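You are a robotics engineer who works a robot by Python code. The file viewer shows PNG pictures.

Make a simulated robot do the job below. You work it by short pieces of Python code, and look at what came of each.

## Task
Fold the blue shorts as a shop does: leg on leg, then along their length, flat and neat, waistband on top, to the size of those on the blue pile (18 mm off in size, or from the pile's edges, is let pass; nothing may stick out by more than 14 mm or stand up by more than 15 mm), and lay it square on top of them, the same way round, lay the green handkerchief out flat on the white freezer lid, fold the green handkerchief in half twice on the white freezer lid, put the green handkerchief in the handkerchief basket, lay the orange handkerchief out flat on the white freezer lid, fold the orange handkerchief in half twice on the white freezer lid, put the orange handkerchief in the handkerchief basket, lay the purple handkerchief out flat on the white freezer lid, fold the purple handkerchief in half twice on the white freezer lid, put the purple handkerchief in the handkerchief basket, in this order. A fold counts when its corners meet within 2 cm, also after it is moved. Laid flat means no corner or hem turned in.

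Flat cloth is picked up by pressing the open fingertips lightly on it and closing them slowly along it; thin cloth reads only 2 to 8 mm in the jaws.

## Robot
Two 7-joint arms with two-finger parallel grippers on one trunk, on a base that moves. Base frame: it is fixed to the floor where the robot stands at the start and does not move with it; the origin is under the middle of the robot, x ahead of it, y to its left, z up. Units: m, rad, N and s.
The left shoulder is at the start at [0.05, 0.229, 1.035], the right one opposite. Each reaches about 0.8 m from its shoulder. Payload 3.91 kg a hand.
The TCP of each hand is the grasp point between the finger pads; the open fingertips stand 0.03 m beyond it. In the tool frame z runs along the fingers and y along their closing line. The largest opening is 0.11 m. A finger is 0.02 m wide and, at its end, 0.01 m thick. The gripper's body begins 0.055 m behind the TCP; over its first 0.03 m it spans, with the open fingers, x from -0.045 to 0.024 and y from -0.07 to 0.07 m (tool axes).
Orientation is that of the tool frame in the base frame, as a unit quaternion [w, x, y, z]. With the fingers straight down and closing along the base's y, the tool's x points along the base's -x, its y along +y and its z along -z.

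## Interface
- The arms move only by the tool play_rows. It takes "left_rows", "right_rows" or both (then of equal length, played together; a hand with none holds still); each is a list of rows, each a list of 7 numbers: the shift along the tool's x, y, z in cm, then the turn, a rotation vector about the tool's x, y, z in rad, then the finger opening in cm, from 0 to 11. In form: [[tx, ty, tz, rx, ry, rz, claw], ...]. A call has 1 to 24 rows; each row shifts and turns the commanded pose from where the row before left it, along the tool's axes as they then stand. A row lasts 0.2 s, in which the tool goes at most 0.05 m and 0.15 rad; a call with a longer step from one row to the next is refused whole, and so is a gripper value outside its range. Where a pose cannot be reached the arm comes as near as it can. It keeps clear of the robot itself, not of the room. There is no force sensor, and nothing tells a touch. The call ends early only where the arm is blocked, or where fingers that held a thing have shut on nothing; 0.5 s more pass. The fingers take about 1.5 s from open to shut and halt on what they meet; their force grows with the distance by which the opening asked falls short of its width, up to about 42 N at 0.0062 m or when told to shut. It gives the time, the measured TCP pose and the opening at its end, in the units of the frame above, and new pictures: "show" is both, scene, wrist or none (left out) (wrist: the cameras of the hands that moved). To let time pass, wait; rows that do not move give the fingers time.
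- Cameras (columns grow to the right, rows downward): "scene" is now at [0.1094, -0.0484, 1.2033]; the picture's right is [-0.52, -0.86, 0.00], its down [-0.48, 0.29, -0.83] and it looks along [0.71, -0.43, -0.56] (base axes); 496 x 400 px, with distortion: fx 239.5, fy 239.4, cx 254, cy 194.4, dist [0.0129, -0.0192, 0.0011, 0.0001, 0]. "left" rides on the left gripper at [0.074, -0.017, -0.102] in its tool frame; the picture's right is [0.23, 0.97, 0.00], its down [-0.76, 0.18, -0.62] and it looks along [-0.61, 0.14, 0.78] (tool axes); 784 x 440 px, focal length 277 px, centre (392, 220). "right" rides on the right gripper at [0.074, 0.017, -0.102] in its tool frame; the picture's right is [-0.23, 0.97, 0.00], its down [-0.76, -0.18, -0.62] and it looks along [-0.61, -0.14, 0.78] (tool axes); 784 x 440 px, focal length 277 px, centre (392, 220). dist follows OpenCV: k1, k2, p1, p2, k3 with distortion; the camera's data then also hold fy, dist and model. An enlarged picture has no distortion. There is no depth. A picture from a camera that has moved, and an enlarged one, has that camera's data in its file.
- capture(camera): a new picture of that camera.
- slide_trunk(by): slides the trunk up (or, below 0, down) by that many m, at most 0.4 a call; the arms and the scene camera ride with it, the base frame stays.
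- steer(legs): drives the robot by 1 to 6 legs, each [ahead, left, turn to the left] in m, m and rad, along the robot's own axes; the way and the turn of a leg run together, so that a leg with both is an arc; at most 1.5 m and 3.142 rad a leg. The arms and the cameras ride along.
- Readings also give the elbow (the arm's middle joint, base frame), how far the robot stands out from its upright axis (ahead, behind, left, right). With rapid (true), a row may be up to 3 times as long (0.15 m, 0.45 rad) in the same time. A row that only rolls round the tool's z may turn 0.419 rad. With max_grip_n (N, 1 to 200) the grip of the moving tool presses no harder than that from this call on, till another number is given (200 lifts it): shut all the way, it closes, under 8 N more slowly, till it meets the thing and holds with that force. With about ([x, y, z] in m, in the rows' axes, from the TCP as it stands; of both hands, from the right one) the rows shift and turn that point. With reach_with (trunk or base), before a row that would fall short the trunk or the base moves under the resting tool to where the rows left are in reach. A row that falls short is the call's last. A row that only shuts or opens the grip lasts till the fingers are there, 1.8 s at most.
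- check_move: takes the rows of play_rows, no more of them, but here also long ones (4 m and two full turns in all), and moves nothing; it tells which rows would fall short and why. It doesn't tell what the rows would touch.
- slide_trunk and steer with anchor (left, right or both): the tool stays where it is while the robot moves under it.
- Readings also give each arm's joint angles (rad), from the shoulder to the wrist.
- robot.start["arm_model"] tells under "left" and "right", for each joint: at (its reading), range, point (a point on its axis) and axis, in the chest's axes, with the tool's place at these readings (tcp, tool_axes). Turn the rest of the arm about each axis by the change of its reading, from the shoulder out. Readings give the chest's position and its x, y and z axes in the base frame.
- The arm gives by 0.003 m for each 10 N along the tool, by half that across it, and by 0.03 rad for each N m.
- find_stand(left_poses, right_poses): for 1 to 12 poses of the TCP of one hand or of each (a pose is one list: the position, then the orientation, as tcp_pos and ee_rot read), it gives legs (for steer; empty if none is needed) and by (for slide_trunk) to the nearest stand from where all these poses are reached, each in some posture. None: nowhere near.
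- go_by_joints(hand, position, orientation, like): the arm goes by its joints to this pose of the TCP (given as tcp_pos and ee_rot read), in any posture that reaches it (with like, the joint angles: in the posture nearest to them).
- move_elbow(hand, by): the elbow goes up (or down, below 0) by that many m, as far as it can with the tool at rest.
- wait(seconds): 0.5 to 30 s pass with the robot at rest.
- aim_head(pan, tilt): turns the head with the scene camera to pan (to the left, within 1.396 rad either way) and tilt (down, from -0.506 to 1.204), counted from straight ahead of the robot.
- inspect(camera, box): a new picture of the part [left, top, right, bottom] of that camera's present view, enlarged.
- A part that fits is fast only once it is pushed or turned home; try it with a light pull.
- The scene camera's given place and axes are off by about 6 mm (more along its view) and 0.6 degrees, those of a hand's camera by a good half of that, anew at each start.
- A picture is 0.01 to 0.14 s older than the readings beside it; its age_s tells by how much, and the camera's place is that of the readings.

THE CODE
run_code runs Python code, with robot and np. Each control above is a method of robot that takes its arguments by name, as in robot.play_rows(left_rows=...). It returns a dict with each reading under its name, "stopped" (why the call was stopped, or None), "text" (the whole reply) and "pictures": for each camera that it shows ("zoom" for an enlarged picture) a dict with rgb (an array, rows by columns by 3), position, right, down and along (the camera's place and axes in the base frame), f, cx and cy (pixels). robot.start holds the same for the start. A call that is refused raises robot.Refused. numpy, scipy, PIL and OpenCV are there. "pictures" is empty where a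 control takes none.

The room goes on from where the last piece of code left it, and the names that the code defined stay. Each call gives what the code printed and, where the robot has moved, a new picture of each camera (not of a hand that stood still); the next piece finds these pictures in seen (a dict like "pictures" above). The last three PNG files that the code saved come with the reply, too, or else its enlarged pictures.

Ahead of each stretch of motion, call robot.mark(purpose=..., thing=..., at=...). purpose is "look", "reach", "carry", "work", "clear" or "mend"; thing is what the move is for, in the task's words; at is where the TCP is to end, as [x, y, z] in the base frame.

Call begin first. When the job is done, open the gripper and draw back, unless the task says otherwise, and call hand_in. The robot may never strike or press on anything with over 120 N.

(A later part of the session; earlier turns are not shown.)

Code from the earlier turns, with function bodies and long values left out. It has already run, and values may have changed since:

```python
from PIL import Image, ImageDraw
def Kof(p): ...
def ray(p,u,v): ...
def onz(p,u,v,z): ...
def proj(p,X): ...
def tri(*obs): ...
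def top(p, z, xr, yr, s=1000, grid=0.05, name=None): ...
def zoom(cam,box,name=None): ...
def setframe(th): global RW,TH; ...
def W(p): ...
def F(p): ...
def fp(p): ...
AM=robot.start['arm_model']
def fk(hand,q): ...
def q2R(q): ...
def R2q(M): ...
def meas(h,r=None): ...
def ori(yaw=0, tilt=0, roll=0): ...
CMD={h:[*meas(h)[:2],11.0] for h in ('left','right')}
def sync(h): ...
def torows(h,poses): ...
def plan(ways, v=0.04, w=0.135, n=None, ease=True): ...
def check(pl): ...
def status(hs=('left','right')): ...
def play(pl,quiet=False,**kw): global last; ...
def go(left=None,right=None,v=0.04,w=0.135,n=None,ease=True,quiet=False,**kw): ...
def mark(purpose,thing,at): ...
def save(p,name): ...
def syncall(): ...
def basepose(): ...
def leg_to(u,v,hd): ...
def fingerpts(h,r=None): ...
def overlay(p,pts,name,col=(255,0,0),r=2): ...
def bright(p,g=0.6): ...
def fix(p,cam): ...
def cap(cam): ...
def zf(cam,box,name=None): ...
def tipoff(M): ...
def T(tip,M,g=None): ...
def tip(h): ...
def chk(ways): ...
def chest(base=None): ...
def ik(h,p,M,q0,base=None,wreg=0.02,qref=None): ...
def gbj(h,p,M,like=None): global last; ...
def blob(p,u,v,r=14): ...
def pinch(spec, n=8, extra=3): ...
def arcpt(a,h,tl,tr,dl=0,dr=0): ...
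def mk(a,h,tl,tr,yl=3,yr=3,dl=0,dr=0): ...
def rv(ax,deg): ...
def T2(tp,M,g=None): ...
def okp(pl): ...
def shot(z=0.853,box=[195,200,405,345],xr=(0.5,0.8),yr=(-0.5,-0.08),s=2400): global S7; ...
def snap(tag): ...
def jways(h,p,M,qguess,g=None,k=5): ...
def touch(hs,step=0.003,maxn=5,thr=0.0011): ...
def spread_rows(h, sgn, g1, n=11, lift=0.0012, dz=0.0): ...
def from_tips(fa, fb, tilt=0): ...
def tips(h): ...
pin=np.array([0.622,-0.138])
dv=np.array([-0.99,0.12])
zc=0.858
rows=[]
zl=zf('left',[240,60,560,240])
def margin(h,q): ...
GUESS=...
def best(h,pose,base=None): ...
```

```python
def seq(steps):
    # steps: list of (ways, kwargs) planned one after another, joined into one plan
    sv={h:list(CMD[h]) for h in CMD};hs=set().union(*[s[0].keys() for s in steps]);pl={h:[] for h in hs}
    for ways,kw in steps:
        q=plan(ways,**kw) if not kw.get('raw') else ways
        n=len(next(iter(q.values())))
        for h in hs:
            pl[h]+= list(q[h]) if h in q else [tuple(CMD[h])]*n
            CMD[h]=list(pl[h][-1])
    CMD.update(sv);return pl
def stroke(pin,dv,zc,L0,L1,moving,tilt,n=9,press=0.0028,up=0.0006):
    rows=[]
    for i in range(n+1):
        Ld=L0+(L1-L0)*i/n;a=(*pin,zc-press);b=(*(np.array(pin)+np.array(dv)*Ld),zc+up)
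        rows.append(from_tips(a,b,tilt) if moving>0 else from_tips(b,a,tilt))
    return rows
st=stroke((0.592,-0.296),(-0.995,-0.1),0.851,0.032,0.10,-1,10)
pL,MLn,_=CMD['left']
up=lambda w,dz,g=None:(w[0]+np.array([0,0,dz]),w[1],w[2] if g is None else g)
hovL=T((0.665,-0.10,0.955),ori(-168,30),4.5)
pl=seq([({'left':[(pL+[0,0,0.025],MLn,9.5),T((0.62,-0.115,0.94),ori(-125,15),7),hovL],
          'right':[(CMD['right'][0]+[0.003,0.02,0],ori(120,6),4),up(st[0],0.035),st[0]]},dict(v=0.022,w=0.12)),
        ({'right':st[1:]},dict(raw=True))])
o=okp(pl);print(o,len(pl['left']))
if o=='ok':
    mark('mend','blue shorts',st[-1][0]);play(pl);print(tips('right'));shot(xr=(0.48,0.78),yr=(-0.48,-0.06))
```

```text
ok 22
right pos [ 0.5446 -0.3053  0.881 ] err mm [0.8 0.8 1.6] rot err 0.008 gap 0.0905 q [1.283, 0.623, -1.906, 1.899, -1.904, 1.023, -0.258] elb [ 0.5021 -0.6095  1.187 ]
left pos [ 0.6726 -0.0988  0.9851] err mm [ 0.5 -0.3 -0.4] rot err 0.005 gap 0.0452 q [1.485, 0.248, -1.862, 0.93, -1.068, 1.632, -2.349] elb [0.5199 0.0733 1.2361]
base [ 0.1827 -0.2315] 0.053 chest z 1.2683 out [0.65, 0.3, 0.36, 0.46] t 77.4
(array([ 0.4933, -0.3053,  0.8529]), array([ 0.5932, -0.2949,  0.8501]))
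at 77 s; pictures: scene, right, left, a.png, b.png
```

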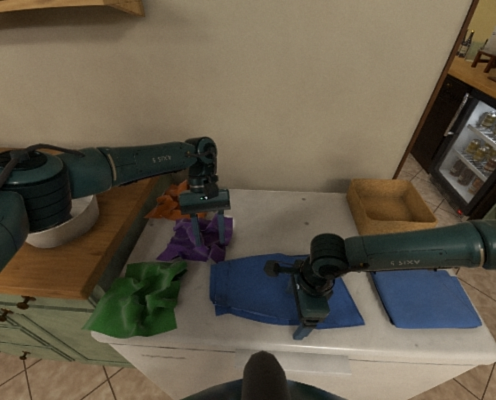

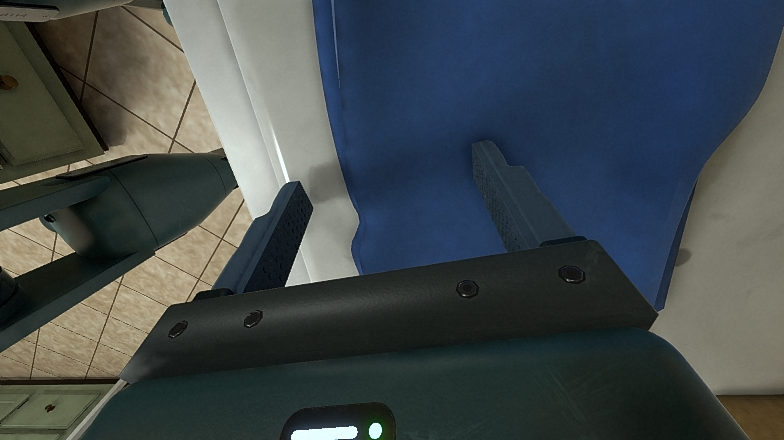

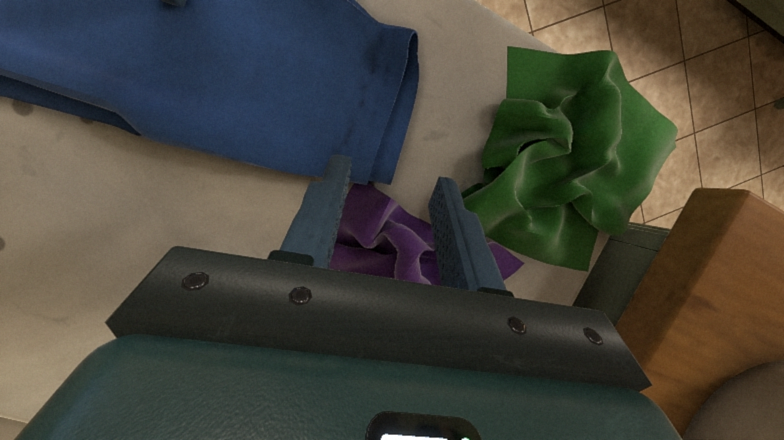

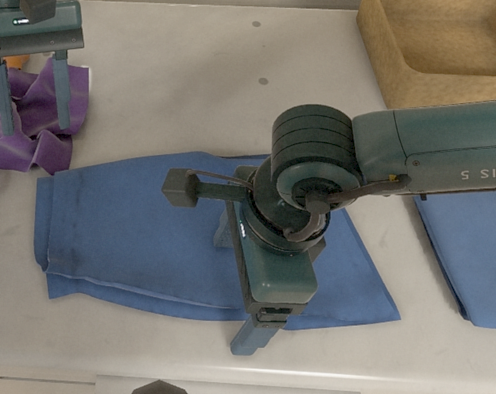

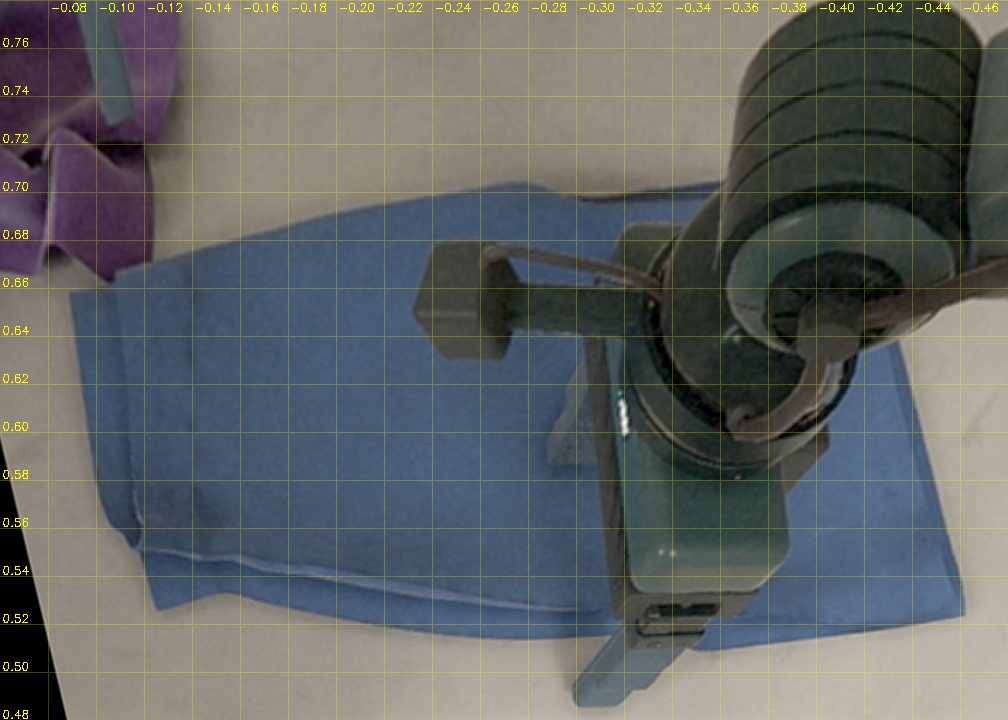

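```python
S10,L10,R10=snap('after stroke2')
zl=zf('left',[280,0,520,200]);save(bright(zl,0.5),'a.png')
zs=zf('scene',[200,255,283,322]);save(bright(zs,0.5),'b.png')
zr=zf('right',[250,0,520,200]);save(bright(zr,0.5),'c.png')
```

```text
at 77 s; pictures: a.png, b.png, c.png
```

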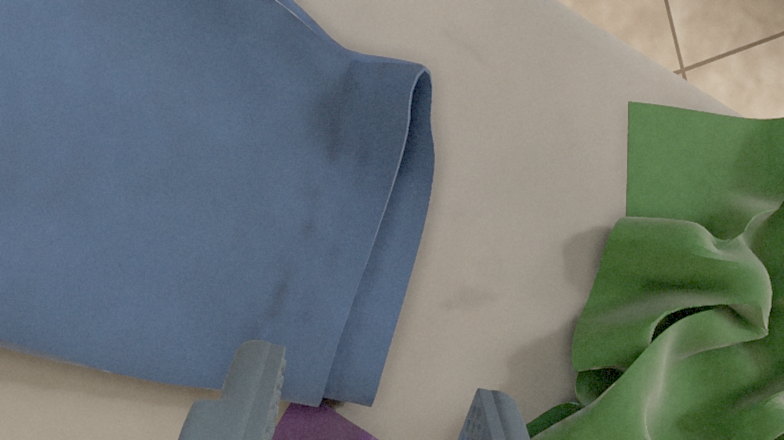

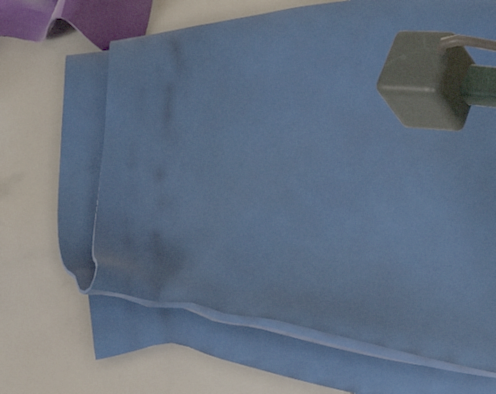

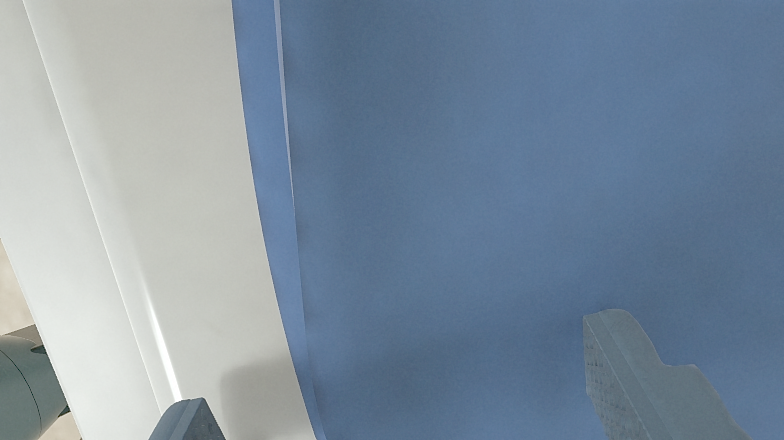

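```python
print('top corner',tri((zl,424,68),(zs,86,292)),'crease corner L',onz(zl,374,405,0.862),onz(zs,65,56,0.858),tri((zl,374,405),(zs,65,56)))
ya=14;e1=np.array([np.cos(np.radians(ya)),np.sin(np.radians(ya))]);e2=np.array([e1[1],-e1[0]])
Cc=np.array([0.657,-0.091]);Oc=np.array([0.530,-0.119])
GL=Cc-0.024*e1+0.025*e2;GR=Oc+0.018*e1+0.026*e2
MLw=ori(ya-180,30);MRw=ori(ya,38)
pR,MRn,_=CMD['right']
tr=T((*GR,0.89),MRw,3.8)
print(best('right',T((*GR,0.85),MRw)))
wl=[T((0.66,-0.10,0.945),MLw,4.2),T((0.655,-0.105,0.93),MLw,3.8),T((0.645,-0.115,0.91),MLw,3.8),T((*GL,0.893),MLw,3.8)]
wr=[(pR+[0,0,0.025],MRn,9),T((0.54,-0.25,0.915),ori(65,18),6),T((0.54,-0.18,0.91),ori(30,32),4.5),tr]
pl=plan({'left':wl,'right':wr},v=0.025,w=0.125);o=okp(pl);print(o)
if o=='ok':
    mark('reach','blue shorts',tr[0]);play(pl)
    S11,L11,R11=snap('pre waist')
    zl=zf('left',[270,70,560,233]);zr=zf('right',[230,70,520,233]);save(bright(zl,0.5),'a.png');save(bright(zr,0.5),'b.png')
    a=top(bright(L11,0.5),0.857,(0.49,0.70),(-0.2,-0.06),s=3500,grid=0.02);b=top(bright(R11,0.5),0.848,(0.49,0.70),(-0.2,-0.06),s=3500,grid=0.02)
    Image.fromarray(np.hstack([a,b])).save('c.png')
```

```text
top corner (array([ 0.5409, -0.1216,  0.8757]), [0.0001, 0.0001]) crease corner L [ 0.6566 -0.089   0.862 ] [ 0.6546 -0.0899  0.858 ] (array([ 0.6566, -0.0886,  0.8547]), [0.0005, 0.0005])
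(np.float64(0.47), array([ 1.08,  0.07, -1.95,  1.77,  0.32, -1.44, -1.33]), array([ 0.51, -0.45,  1.12]))
ok
left pos [ 0.6482 -0.1196  0.9235] err mm [ 1.4 -0.3  0. ] rot err 0.001 gap 0.0391 q [1.389, 0.225, -1.913, 0.963, -1.082, 1.489, -2.299] elb [0.5171 0.0662 1.2072]
right pos [ 0.5421 -0.1424  0.9201] err mm [-0.6  0.2  0.9] rot err 0.007 gap 0.0377 q [1.033, 0.11, -1.796, 1.868, -2.831, 1.553, 1.693] elb [ 0.5076 -0.4583  1.1071]
base [ 0.1826 -0.2314] 0.053 chest z 1.2694 out [0.62, 0.3, 0.35, 0.3] t 80.7
at 81 s; pictures: scene, right, left, a.png, b.png, c.png
```

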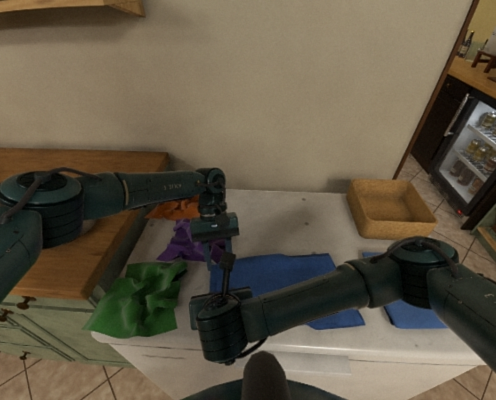

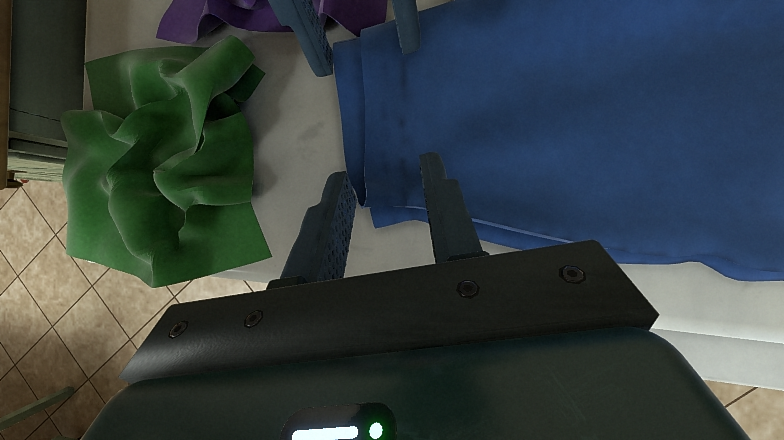

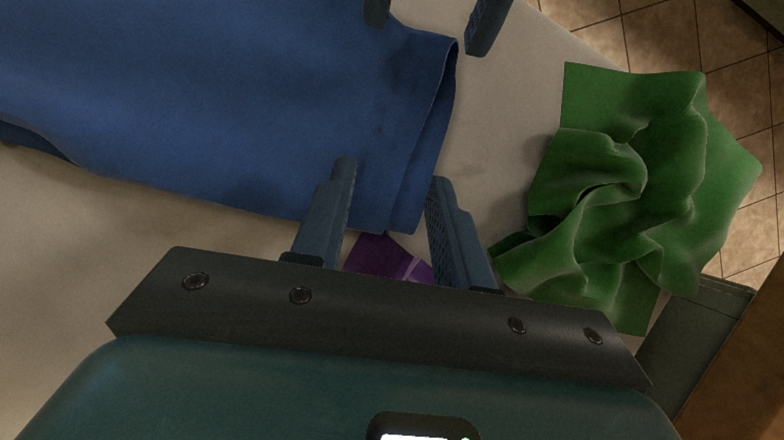

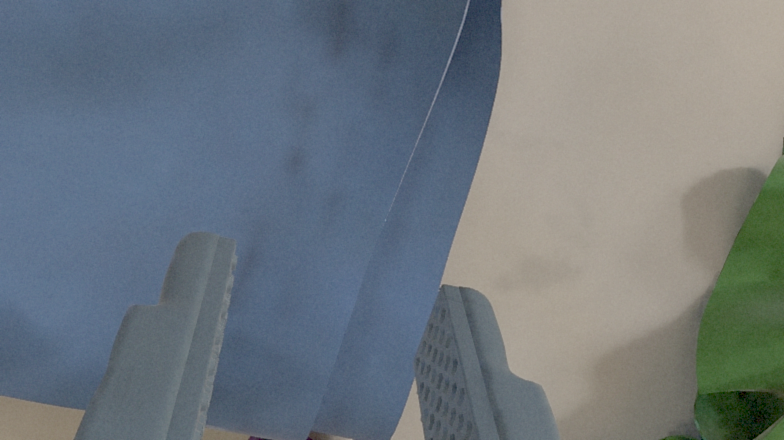

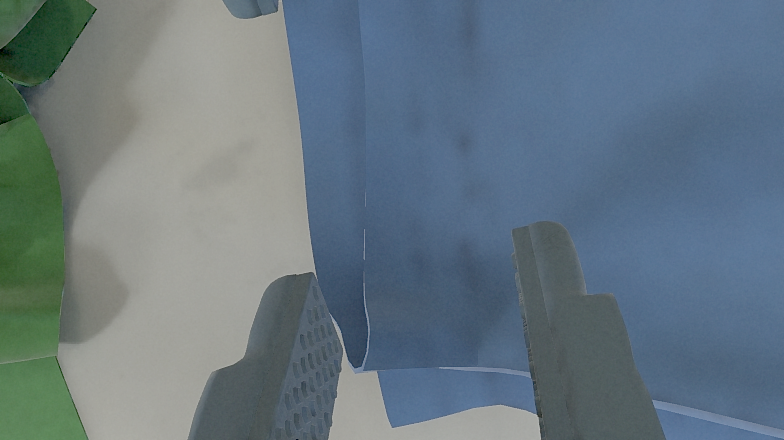

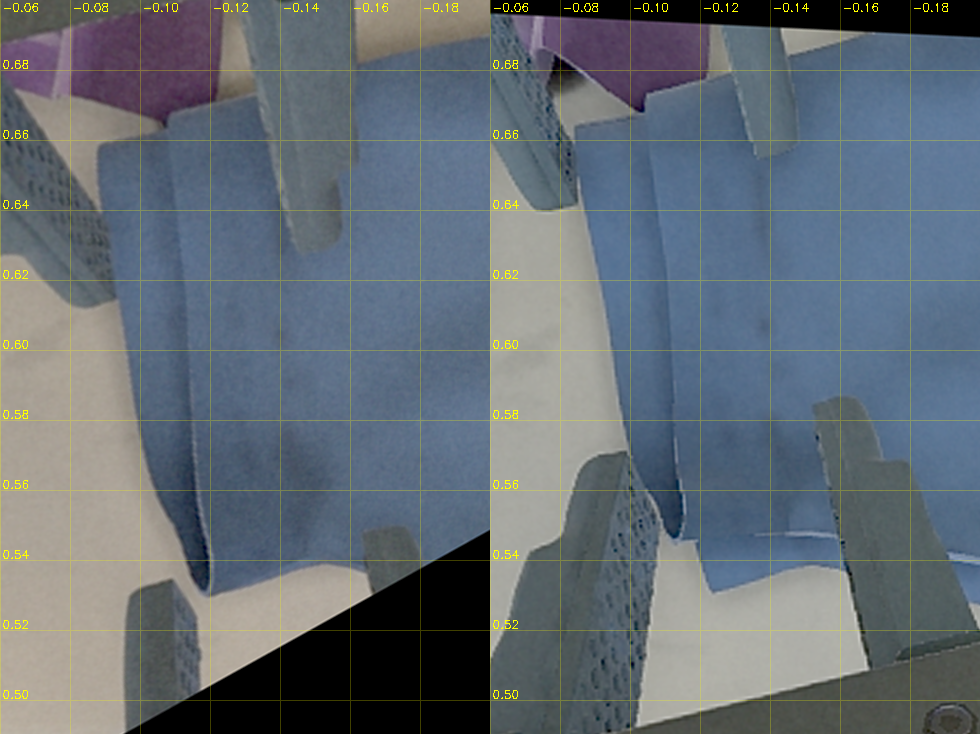

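```python
GL=np.array([0.638,-0.116]);GR=np.array([0.553,-0.144])
MLw=rv((e1[0],e1[1],0),-3.2)@ori(ya-180,30);MRw=ori(ya,36)
print('left y',MLw[:,1])
pl=plan({'left':[T((*GL,0.875),MLw,3.8),T((*GL,0.8565),MLw,3.8)],'right':[T((*GR,0.87),MRw,3.8),T((*GR,0.850),MRw,3.8)]},v=0.01)
o=okp(pl);print(o)
if o=='ok':
    mark('reach','blue shorts',pl['right'][-1][0]);play(pl);print(tip('left'),tip('right'))
```

```text
left y [-0.2415  0.9688 -0.0558]
ok
left pos [ 0.6456 -0.1128  0.8882] err mm [ 1.  -0.1  1.3] rot err 0.008 gap 0.038 q [1.314, 0.23, -1.904, 0.904, -1.086, 1.431, -2.391] elb [0.5111 0.0684 1.185 ]
right pos [ 0.5422 -0.1463  0.8805] err mm [-0.8  0.2  0.9] rot err 0.006 gap 0.0377 q [1.108, 0.075, -1.957, 1.784, -2.766, 1.421, 1.824] elb [ 0.5173 -0.4473  1.1239]
base [ 0.1826 -0.2314] 0.053 chest z 1.2689 out [0.62, 0.3, 0.35, 0.3] t 82.2
[ 0.6388 -0.1163  0.8578] [ 0.5523 -0.1438  0.851 ]
at 82 s; pictures: scene, right, left
```

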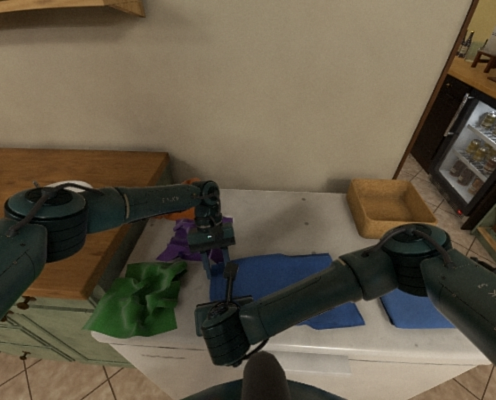

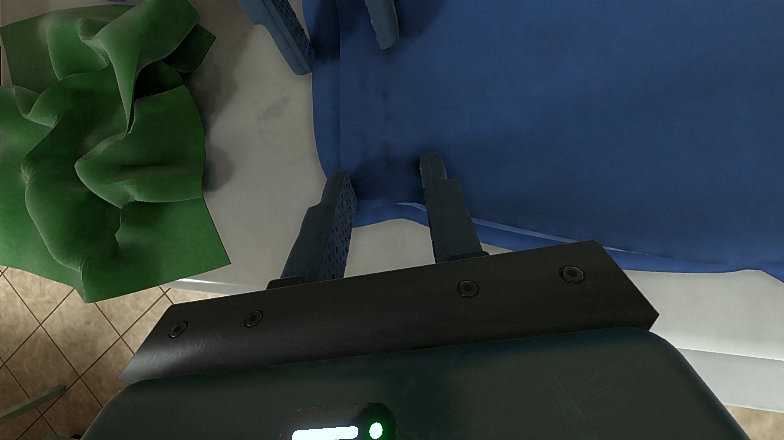

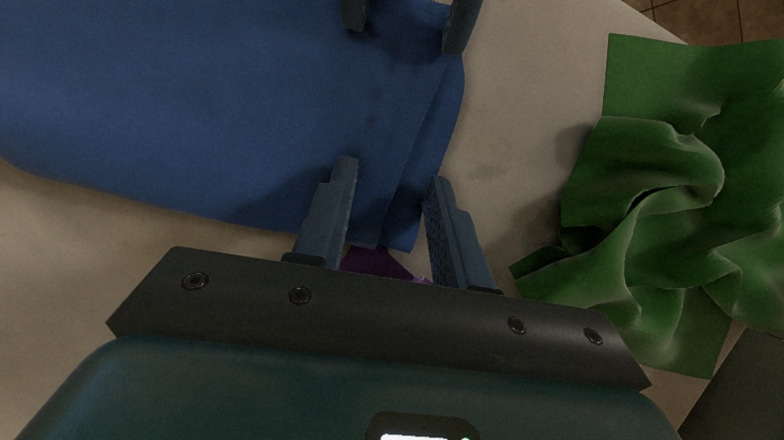

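```python
print(touch(['left','right'],step=0.0025,thr=0.002))
zl=zf('left',[320,0,520,260]);zr=zf('right',[260,30,500,250]);save(bright(zl,0.5),'a.png');save(bright(zr,0.5),'b.png')
```

```text
left tip [ 0.6388 -0.1163  0.8574] err 3.4
right tip [ 0.5524 -0.1435  0.8502] err 2.6
{'left': np.float64(0.8574243738313269), 'right': np.float64(0.8501906054530393)}
at 83 s; pictures: scene, a.png, b.png
```

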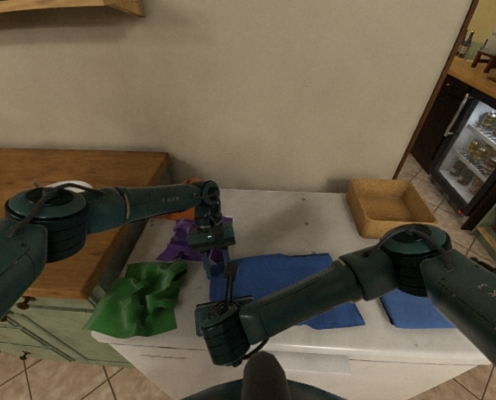

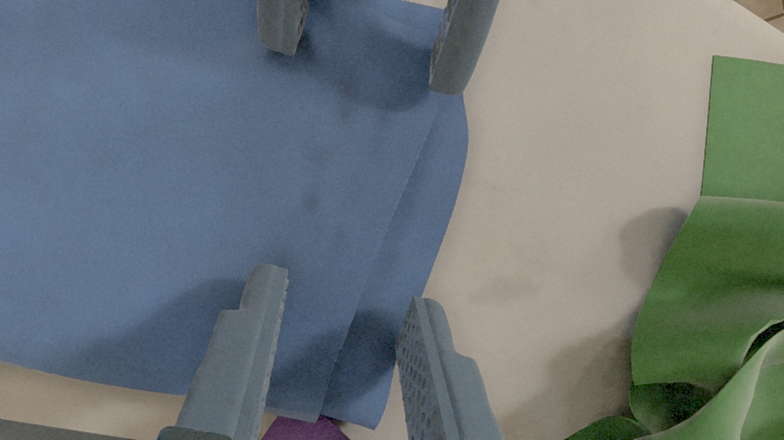

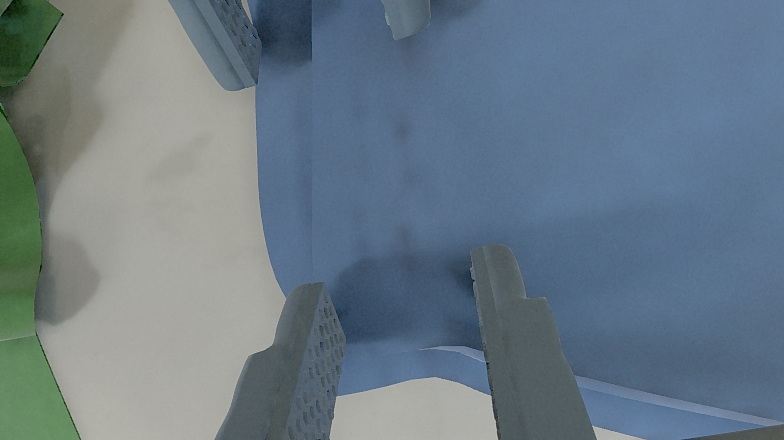

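```python
def pinch_rows(h,inward,gend=0.8,n=8):
    p0,M,g0=CMD[h];inward=np.array(inward,float);rows=[]
    for i in range(1,n+1):
        g=g0*(1-i/n);rows.append((p0+inward*(g0-max(g,gend))/200+np.array([0,0,-0.00002*i]),M,g))
    return rows
mark('work','blue shorts',CMD['right'][0])
play({'left':pinch_rows('left',[*e2,0],0.6),'right':pinch_rows('right',[*e2,0],1.0)})
zl=zf('left',[320,0,520,260]);zr=zf('right',[260,30,500,250]);save(bright(zl,0.5),'a.png');save(bright(zr,0.5),'b.png')
```

```text
STOPPED stopped in row 7 (right hand): the held thing left the tool; the commanded pose is now the measured one clock: 85.2
left_tcp_pos: [0.5712, -0.3354, 0.89]
left_ee_rot: [-0.263, 0.055, 0.963, -0.015]
left_finger_gap: 0.007
left_joint angles: [1.309, 0.178, -1.895, 0.848, -1.082, 1.452, -2.396]
left_elbow: [0.5018, -0.121, 1.182]
right_tcp_pos: [0.4638, -0.3304, 0.8809]
right_ee_rot: [0.011, 0.949, -0.045, 0.313]
right_finger_gap: 0.0043
right_joint angles: [1.115, 0.12, -1.96, 1.813, -2.782, 1.403, 1.822]
right_elbow: [0.3379, -0.6071, 1.1251]
left joints allow a turn about the tool's z of: [0.524, -5.585]
right joints allow a turn about the tool's z of: [1.222, -5.585]
trunk travel left (down, up): [-0.489, 0.014]
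robot x, y, heading: [0.0961, -0.2788, -0.283]
stands out: [0.62, 0.3, 0.34, 0.31]
chest position: [0.095, -0.2776, 1.2687]
chest axes: [[0.9596, -0.2814, 0.0007], [0.2814, 0.9596, 0.0], [-0.0007, 0.0002, 1.0]]
head pan, tilt: [-0.002, 0.719]
stopped in row 7 (right hand): the held thing left the tool; the commanded pose is now the measured one
at 85 s; pictures: scene, right, left, a.png, b.png
```

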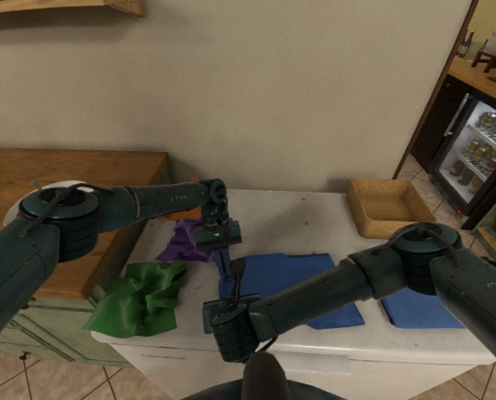

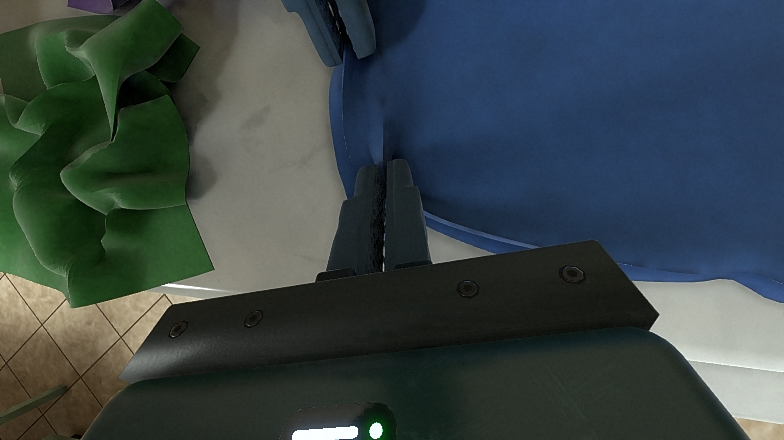

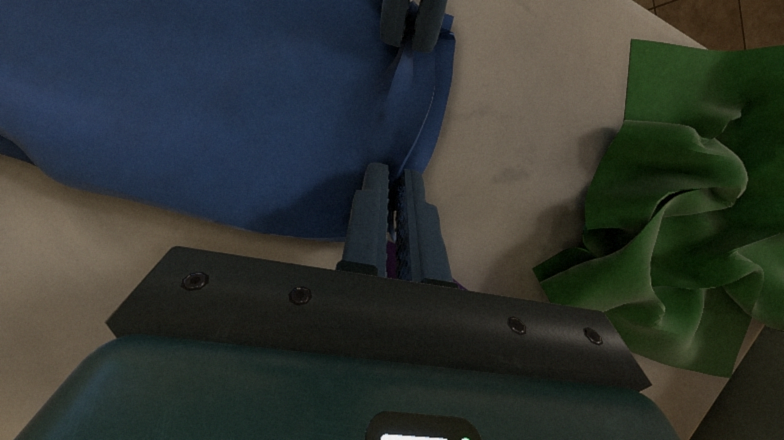

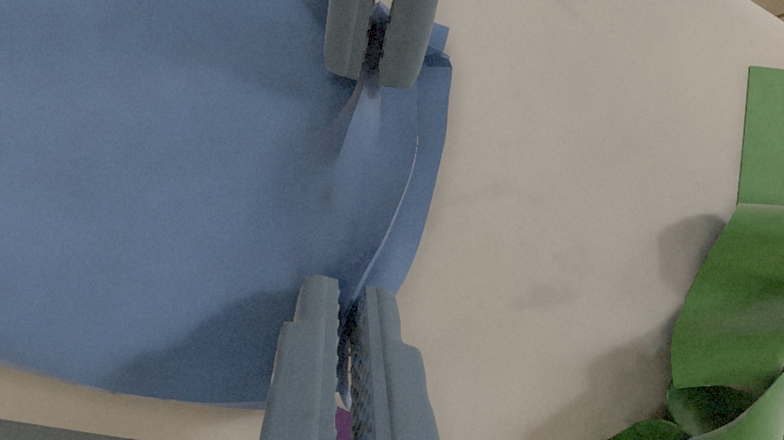

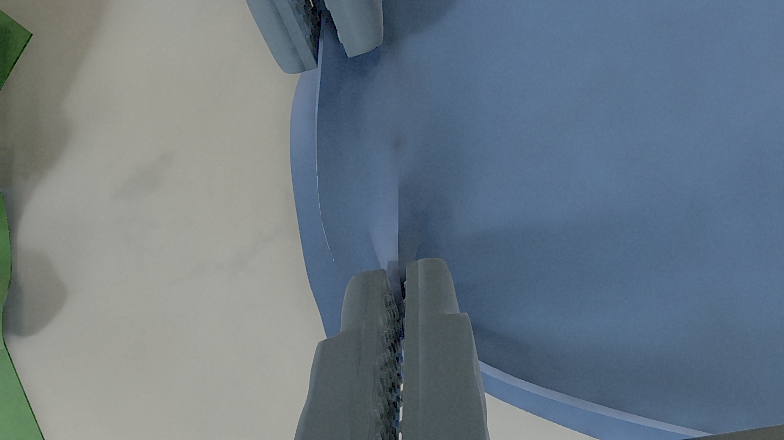

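```python
print(CMD['left'][2],CMD['right'][2])
pl={h:[(CMD[h][0]+np.array([0,0,-0.001]),CMD[h][1],0.0),(CMD[h][0]+np.array([0,0,-0.0012]),CMD[h][1],0.0)] for h in CMD}
play(pl)
```

```text
0.0 0.0
left pos [ 0.6496 -0.1285  0.8898] err mm [-0.3 -0.2  1. ] rot err 0.003 gap 0.007 q [1.307, 0.178, -1.895, 0.848, -1.084, 1.449, -2.395] elb [0.5135 0.0523 1.1821]
right pos [ 0.5467 -0.1587  0.8808] err mm [-0.1  0.3  1.1] rot err 0.005 gap 0.0023 q [1.114, 0.12, -1.96, 1.813, -2.789, 1.405, 1.826] elb [ 0.5182 -0.4621  1.1249]
base [ 0.1826 -0.2314] 0.053 chest z 1.2689 out [0.62, 0.3, 0.34, 0.31] t 85.8
at 86 s; pictures: scene
```

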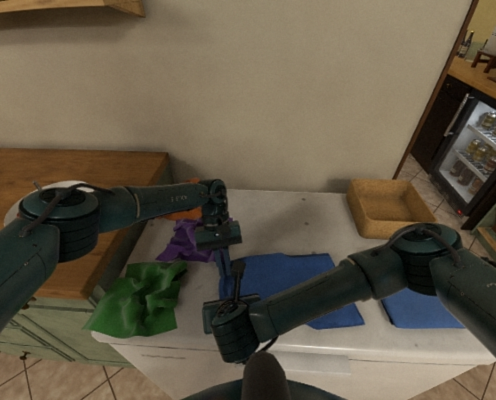

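```python
inn=np.array([0.5666,-0.1654]);zs_=0.8543
def rpose(Ld,zo,zi,tilt=27): return from_tips((*(inn-e2*Ld),zo),(*inn,zi),tilt)
rows=[]
for i in range(1,9):
    s=i/8;rows.append(rpose(0.013+(0.064-0.013)*s,zs_-0.001+0.001*s,zs_-0.001-0.0005*s,36-9*s))
rows+= [rpose(0.064,zs_-0.004,zs_-0.002),rpose(0.064,zs_-0.0075,zs_-0.002)]
print(rows[0][0]-CMD['right'][0],okp({'right':rows}))
mark('mend','blue shorts',rows[-1][0]);play({'right':rows});print(tips('right'))
zl=zf('left',[320,0,520,260]);zr=zf('right',[240,30,500,250]);save(bright(zl,0.5),'a.png');save(bright(zr,0.5),'b.png')
```

```text
[ 0.0009 -0.0014 -0.0018] ok
right pos [ 0.5456 -0.1358  0.8785] err mm [ 0.5 -0.4  2.3] rot err 0.004 gap 0.0536 q [1.127, 0.002, -1.892, 1.658, -2.527, 1.442, 1.669] elb [ 0.5191 -0.4246  1.1301]
base [ 0.1826 -0.2316] 0.053 chest z 1.269 out [0.62, 0.3, 0.34, 0.3] t 88.3
(array([ 0.5518, -0.1041,  0.8491]), array([ 0.567 , -0.1656,  0.8547]))
at 88 s; pictures: scene, right, a.png, b.png
```

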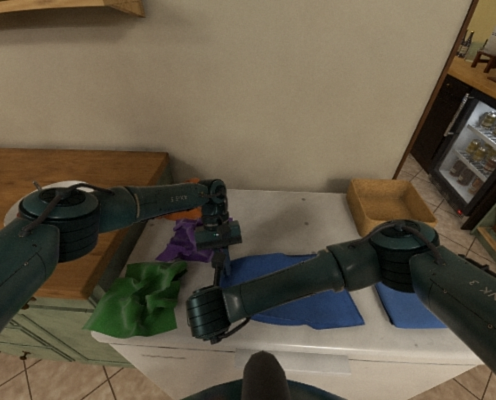

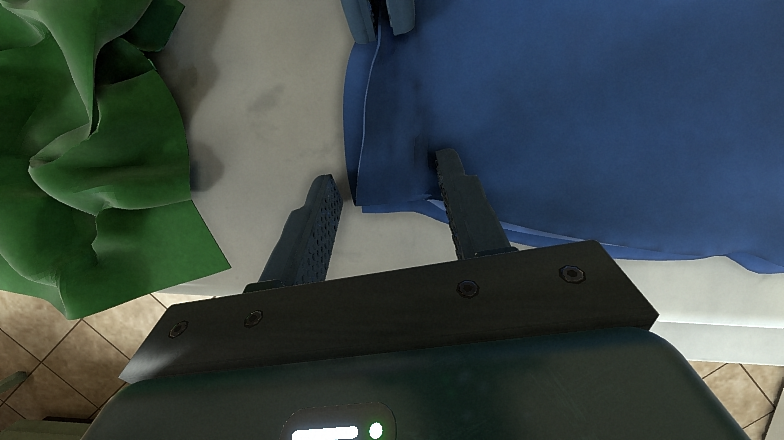

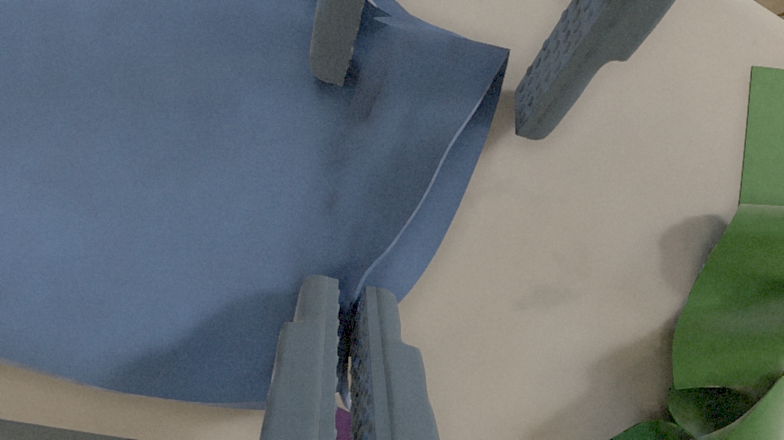

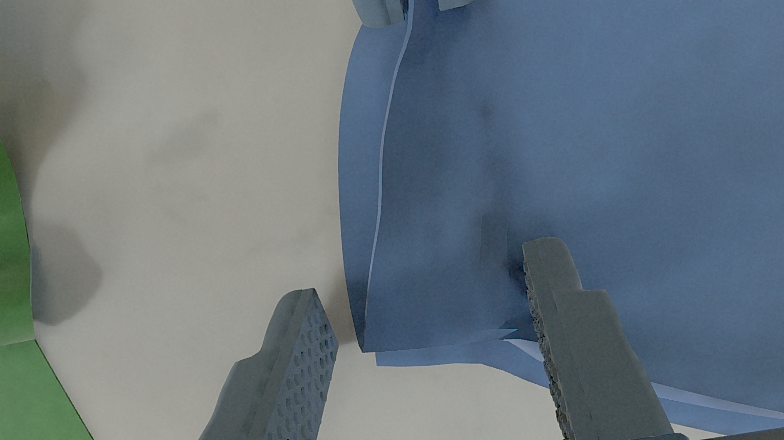

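```python
rows=[rpose(0.064,zs_+0.0,zs_+0.005)]
inn=inn+0.008*e1
rows+=[rpose(0.064,zs_+0.0,zs_+0.005),rpose(0.064,zs_-0.006,zs_-0.0005),rpose(0.0639,zs_-0.008,zs_-0.002)]
for Ld in [0.058,0.052,0.046,0.040,0.035,0.030,0.026,0.022]:
    dz=min(0.006,Ld*0.2);rows.append(rpose(Ld,zs_-0.002-dz,zs_-0.002))
p,M,g=rows[-1];rows+=[(p+[0,0,-0.0001],M,0.6),(p+[0,0,-0.0002],M,0.0)]
print(okp({'right':rows}))
mark('work','blue shorts',rows[-1][0]);play({'right':rows});print(tips('right'))
zl=zf('left',[320,0,520,260]);zr=zf('right',[240,30,500,250]);save(bright(zl,0.5),'a.png');save(bright(zr,0.5),'b.png')
```

```text
ok
right pos [ 0.5574 -0.149   0.879 ] err mm [0.2 2.  2.9] rot err 0.003 gap 0.0096 q [1.148, -0.016, -1.909, 1.623, -2.498, 1.503, 1.613] elb [ 0.5214 -0.4196  1.136 ]
base [ 0.1827 -0.2315] 0.053 chest z 1.2689 out [0.62, 0.3, 0.34, 0.3] t 91.3
(array([ 0.5696, -0.1415,  0.8509]), array([ 0.5743, -0.1602,  0.8547]))
at 91 s; pictures: scene, right, a.png, b.png
```

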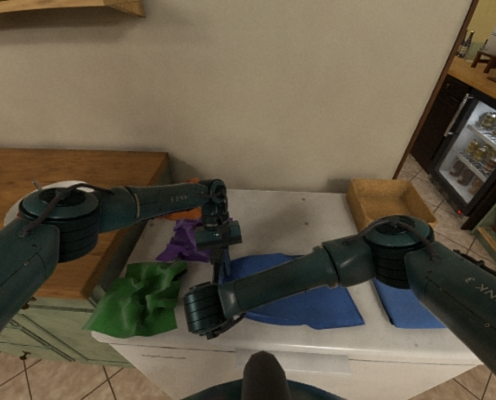

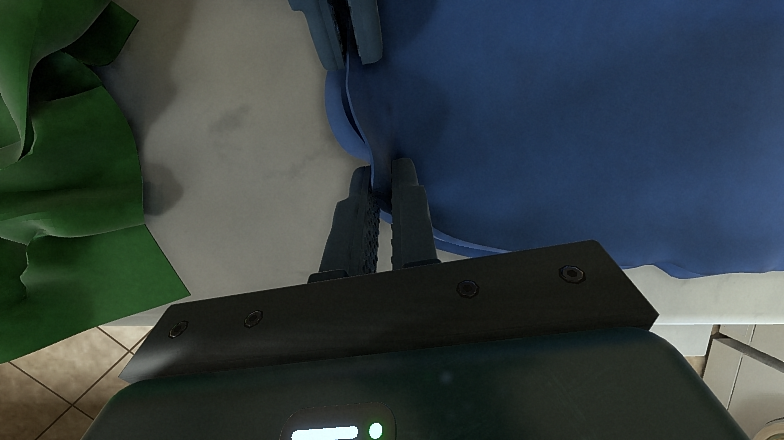

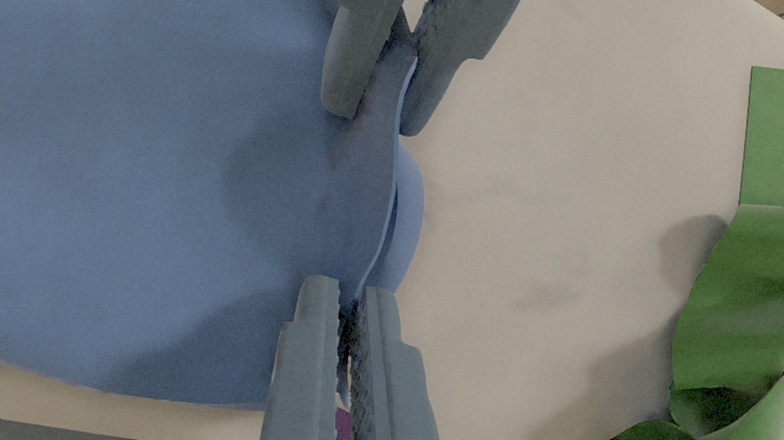

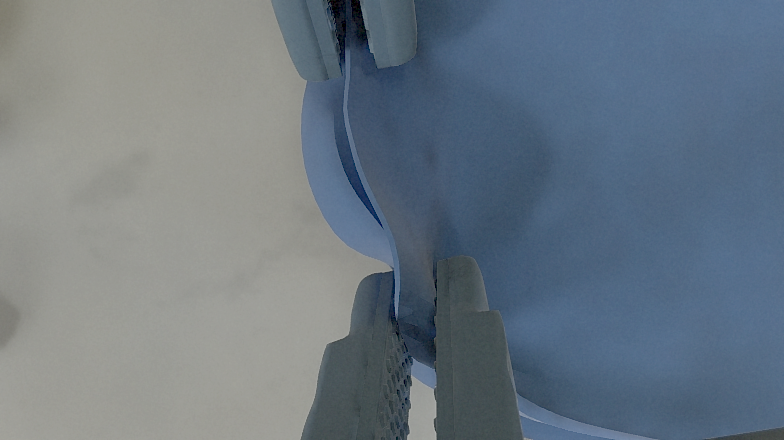

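```python
def pinchpt(h):  # point of the pads that holds the cloth, from the commanded pose
    p,M,g=CMD[h];return p-tipoff(M)
PL,PR=tip('left'),tip('right');print(PL,PR,(PL-PR)[:2]@e1,(PL-PR)[:2]@e2)
DZ=0.0075; SEP=float(np.linalg.norm((PL-PR)[:2]))
def pair(m,psi,tl=30,tr=29,lean=0,sep=None,skew=0):
    # m: middle between the pinches (right arm's heights); psi: direction from right to left pinch; lean about that line
    sep=sep or SEP;e=np.array([np.cos(np.radians(psi)),np.sin(np.radians(psi)),0]);Rl=rv(e,lean) if lean else np.eye(3)
    m=np.array(m,float)
    return {'left':T(m+e*sep/2+[0,0,DZ+skew/2],Rl@ori(psi-180,tl),0),'right':T(m-e*sep/2-[0,0,skew/2],Rl@ori(psi,tr),0)}
def pways(lst): return {h:[a[h] for a in lst] for h in ('left','right')}
m0=(PL+PR)/2;print(m0,SEP)
pl=plan(pways([pair((m0[0],m0[1]-0.01,0.875),15,lean=-3),pair((m0[0],m0[1]-0.03,0.93),17)]),v=0.012);print(okp(pl))
mark('carry','blue shorts',pl['right'][-1][0]);play(pl)
save(bright(zf('scene',[170,220,400,360]),0.5),'a.png')
```

```text
[ 0.643  -0.1321  0.8594] [ 0.5643 -0.1536  0.8488] 0.0815349729326986 -0.0018540217578667157
[ 0.6037 -0.1428  0.8541] 0.08155604948631669
ok
left pos [ 0.6491 -0.1586  0.9664] err mm [-0.5  0.2 -1.6] rot err 0.005 gap 0.0061 q [1.45, 0.187, -1.859, 1.009, -1.052, 1.52, -2.149] elb [0.5232 0.0545 1.2259]
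right pos [ 0.5593 -0.1866  0.96  ] err mm [ 1.   0.1 -0.6] rot err 0.007 gap 0.0078 q [1.283, 0.255, -1.799, 2.002, -2.463, 1.445, 1.63] elb [ 0.537  -0.501   1.1771]
base [ 0.1826 -0.2316] 0.053 chest z 1.268 out [0.62, 0.3, 0.34, 0.35] t 93.4
at 93 s; pictures: scene, right, left, a.png
```

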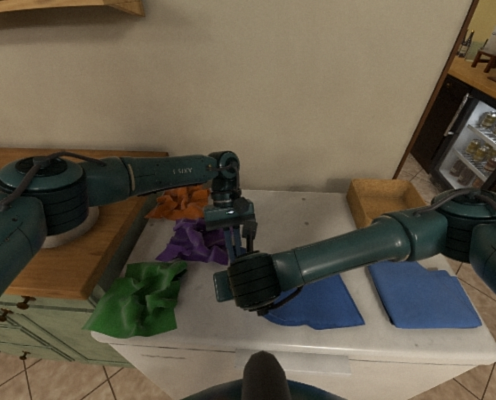

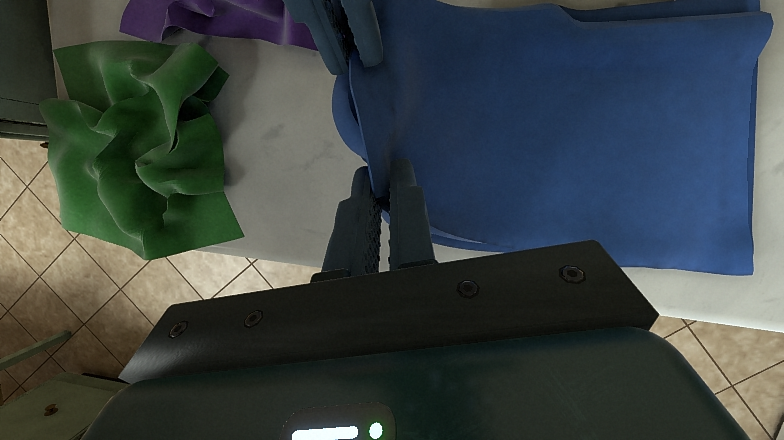

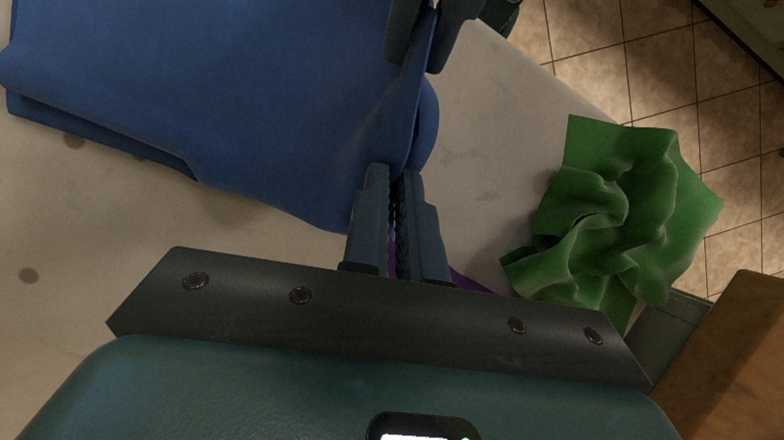

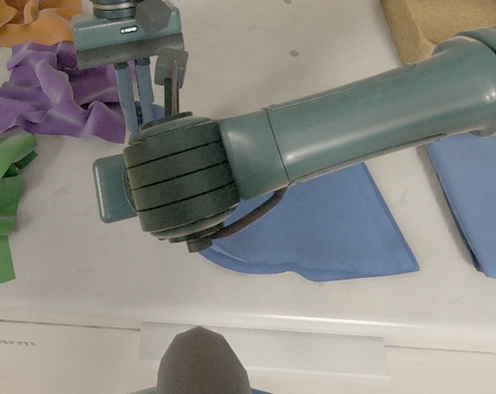

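```python
lst=[pair((0.60,-0.215,1.02),30),pair((0.595,-0.25,1.11),55,31,31),pair((0.59,-0.27,1.18),80,32,32),pair((0.59,-0.275,1.215),93.5,32,32)]
pl=plan(pways(lst),v=0.022,w=0.085);o=okp(pl);print(o,len(pl['left']))
if o=='ok':
    mark('carry','blue shorts',pl['right'][-1][0]);play(pl)
    save(bright(zf('scene',[150,60,430,340]),0.6),'a.png')
```

```text
ok 18
left pos [ 0.5857 -0.226   1.2506] err mm [-1.3  0.  -2.1] rot err 0.005 gap 0.0046 q [2.142, 0.51, -1.798, 1.819, -0.874, 0.991, -0.389] elb [0.4506 0.1468 1.4169]
right pos [ 0.5943 -0.3217  1.2453] err mm [1.3 2.2 0.1] rot err 0.006 gap 0.0075 q [1.731, 0.874, -1.316, 1.911, -1.077, 1.396, -0.471] elb [ 0.4645 -0.6714  1.3089]
base [ 0.1826 -0.2314] 0.053 chest z 1.2693 out [0.46, 0.3, 0.43, 0.52] t 97.5
at 98 s; pictures: scene, right, left, a.png
```

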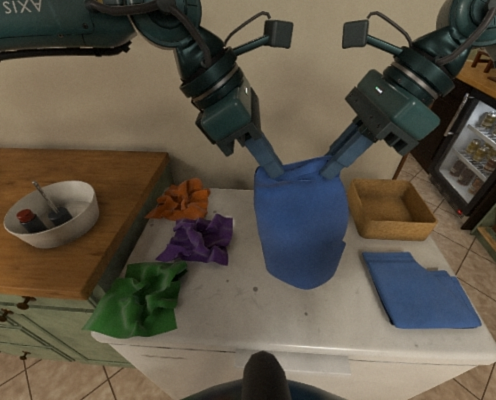

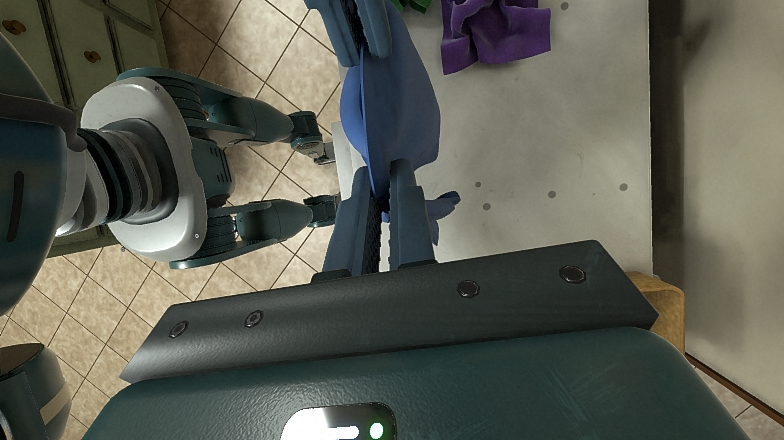

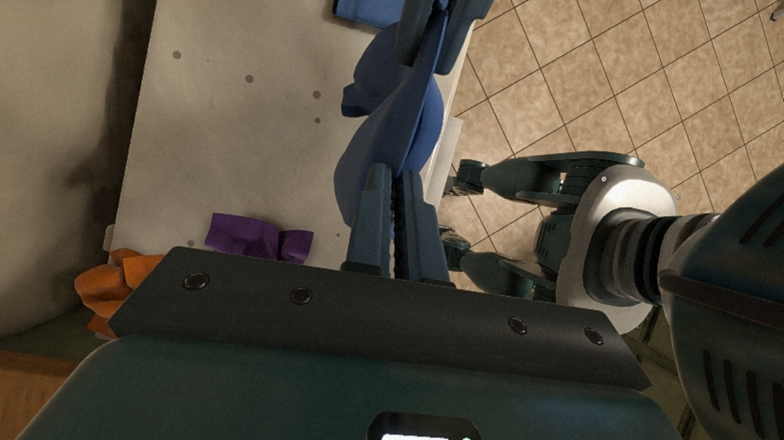

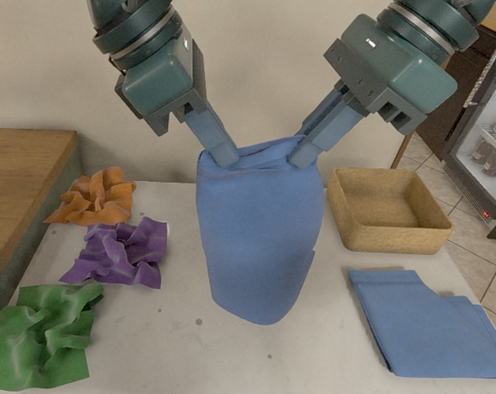

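```python
S12,L12,R12=snap('hanging')
zl=zf('left',[280,0,520,250]);zr=zf('right',[310,20,510,270]);zs=zf('scene',[230,140,400,300])
save(bright(zl,0.5),'a.png');save(bright(zr,0.5),'b.png');save(bright(zs,0.5),'c.png')
print(tri((L12,346,90),(R12,457,200)),tri((L12,346,113),(R12,455,192)))
```

```text
(array([ 0.6439, -0.3351,  1.0483]), [0.0028, 0.0028]) (array([ 0.6476, -0.3289,  0.9718]), [0.0048, 0.0048])
at 102 s; pictures: a.png, b.png, c.png
```

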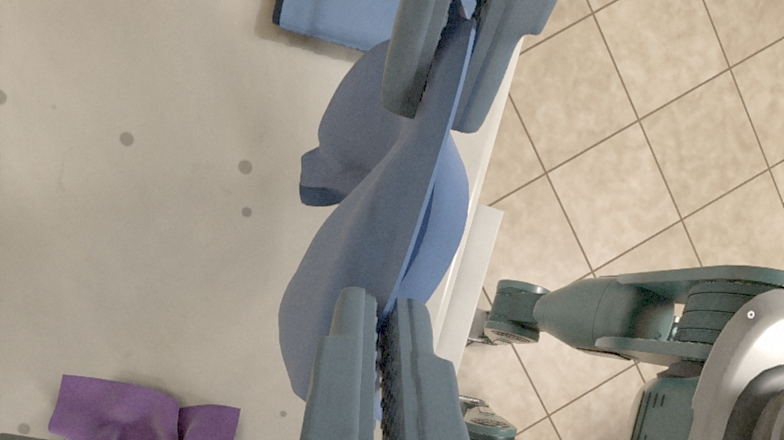

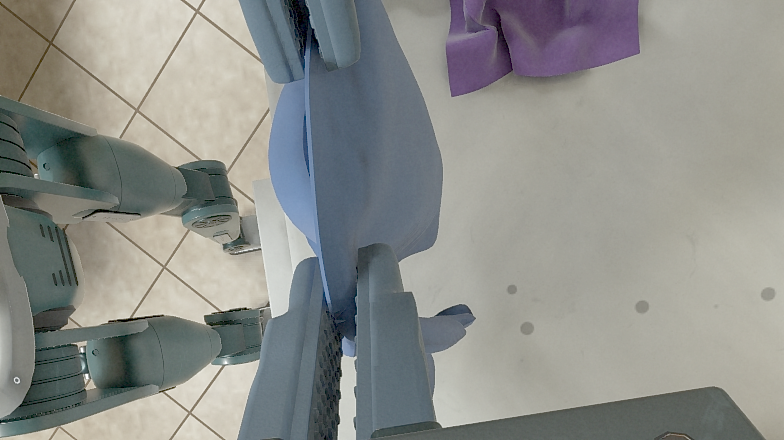

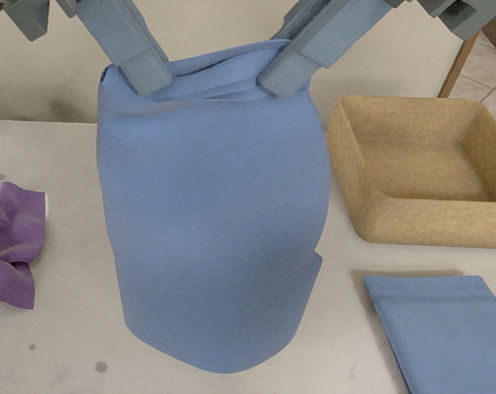

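```python
lg=leg_to(0.175,-0.53,0.053);print(lg)
mark('carry','blue shorts',CMD['right'][0]+[0,-0.3,0])
last=robot.steer(legs=[lg]);print(last['stopped']);syncall();status()
S13,L13,R13=snap('at pile')
zs=zf('scene',[150,130,400,345]);save(bright(zs,0.6),'a.png')
top(bright(zs),0.868,(0.48,0.8),(-0.8,-0.44),s=2500,grid=0.02,name='b.png');
```

```text
[-0.023423429725757238, -0.29774729304089464, -4.85722573273506e-17]
None
left pos [ 0.5776 -0.5252  1.2504] err mm [0. 0. 0.] rot err 0.0 gap 0.0046 q [2.14, 0.51, -1.796, 1.815, -0.873, 0.993, -0.393] elb [ 0.4433 -0.1525  1.4159]
right pos [ 0.5856 -0.6215  1.245 ] err mm [0. 0. 0.] rot err 0.0 gap 0.0075 q [1.731, 0.876, -1.316, 1.913, -1.079, 1.395, -0.471] elb [ 0.4547 -0.9713  1.3079]
base [ 0.171  -0.5269] 0.053 chest z 1.2693 out [0.46, 0.3, 0.43, 0.52] t 105.1
at 106 s; pictures: scene, right, left, a.png, b.png
```

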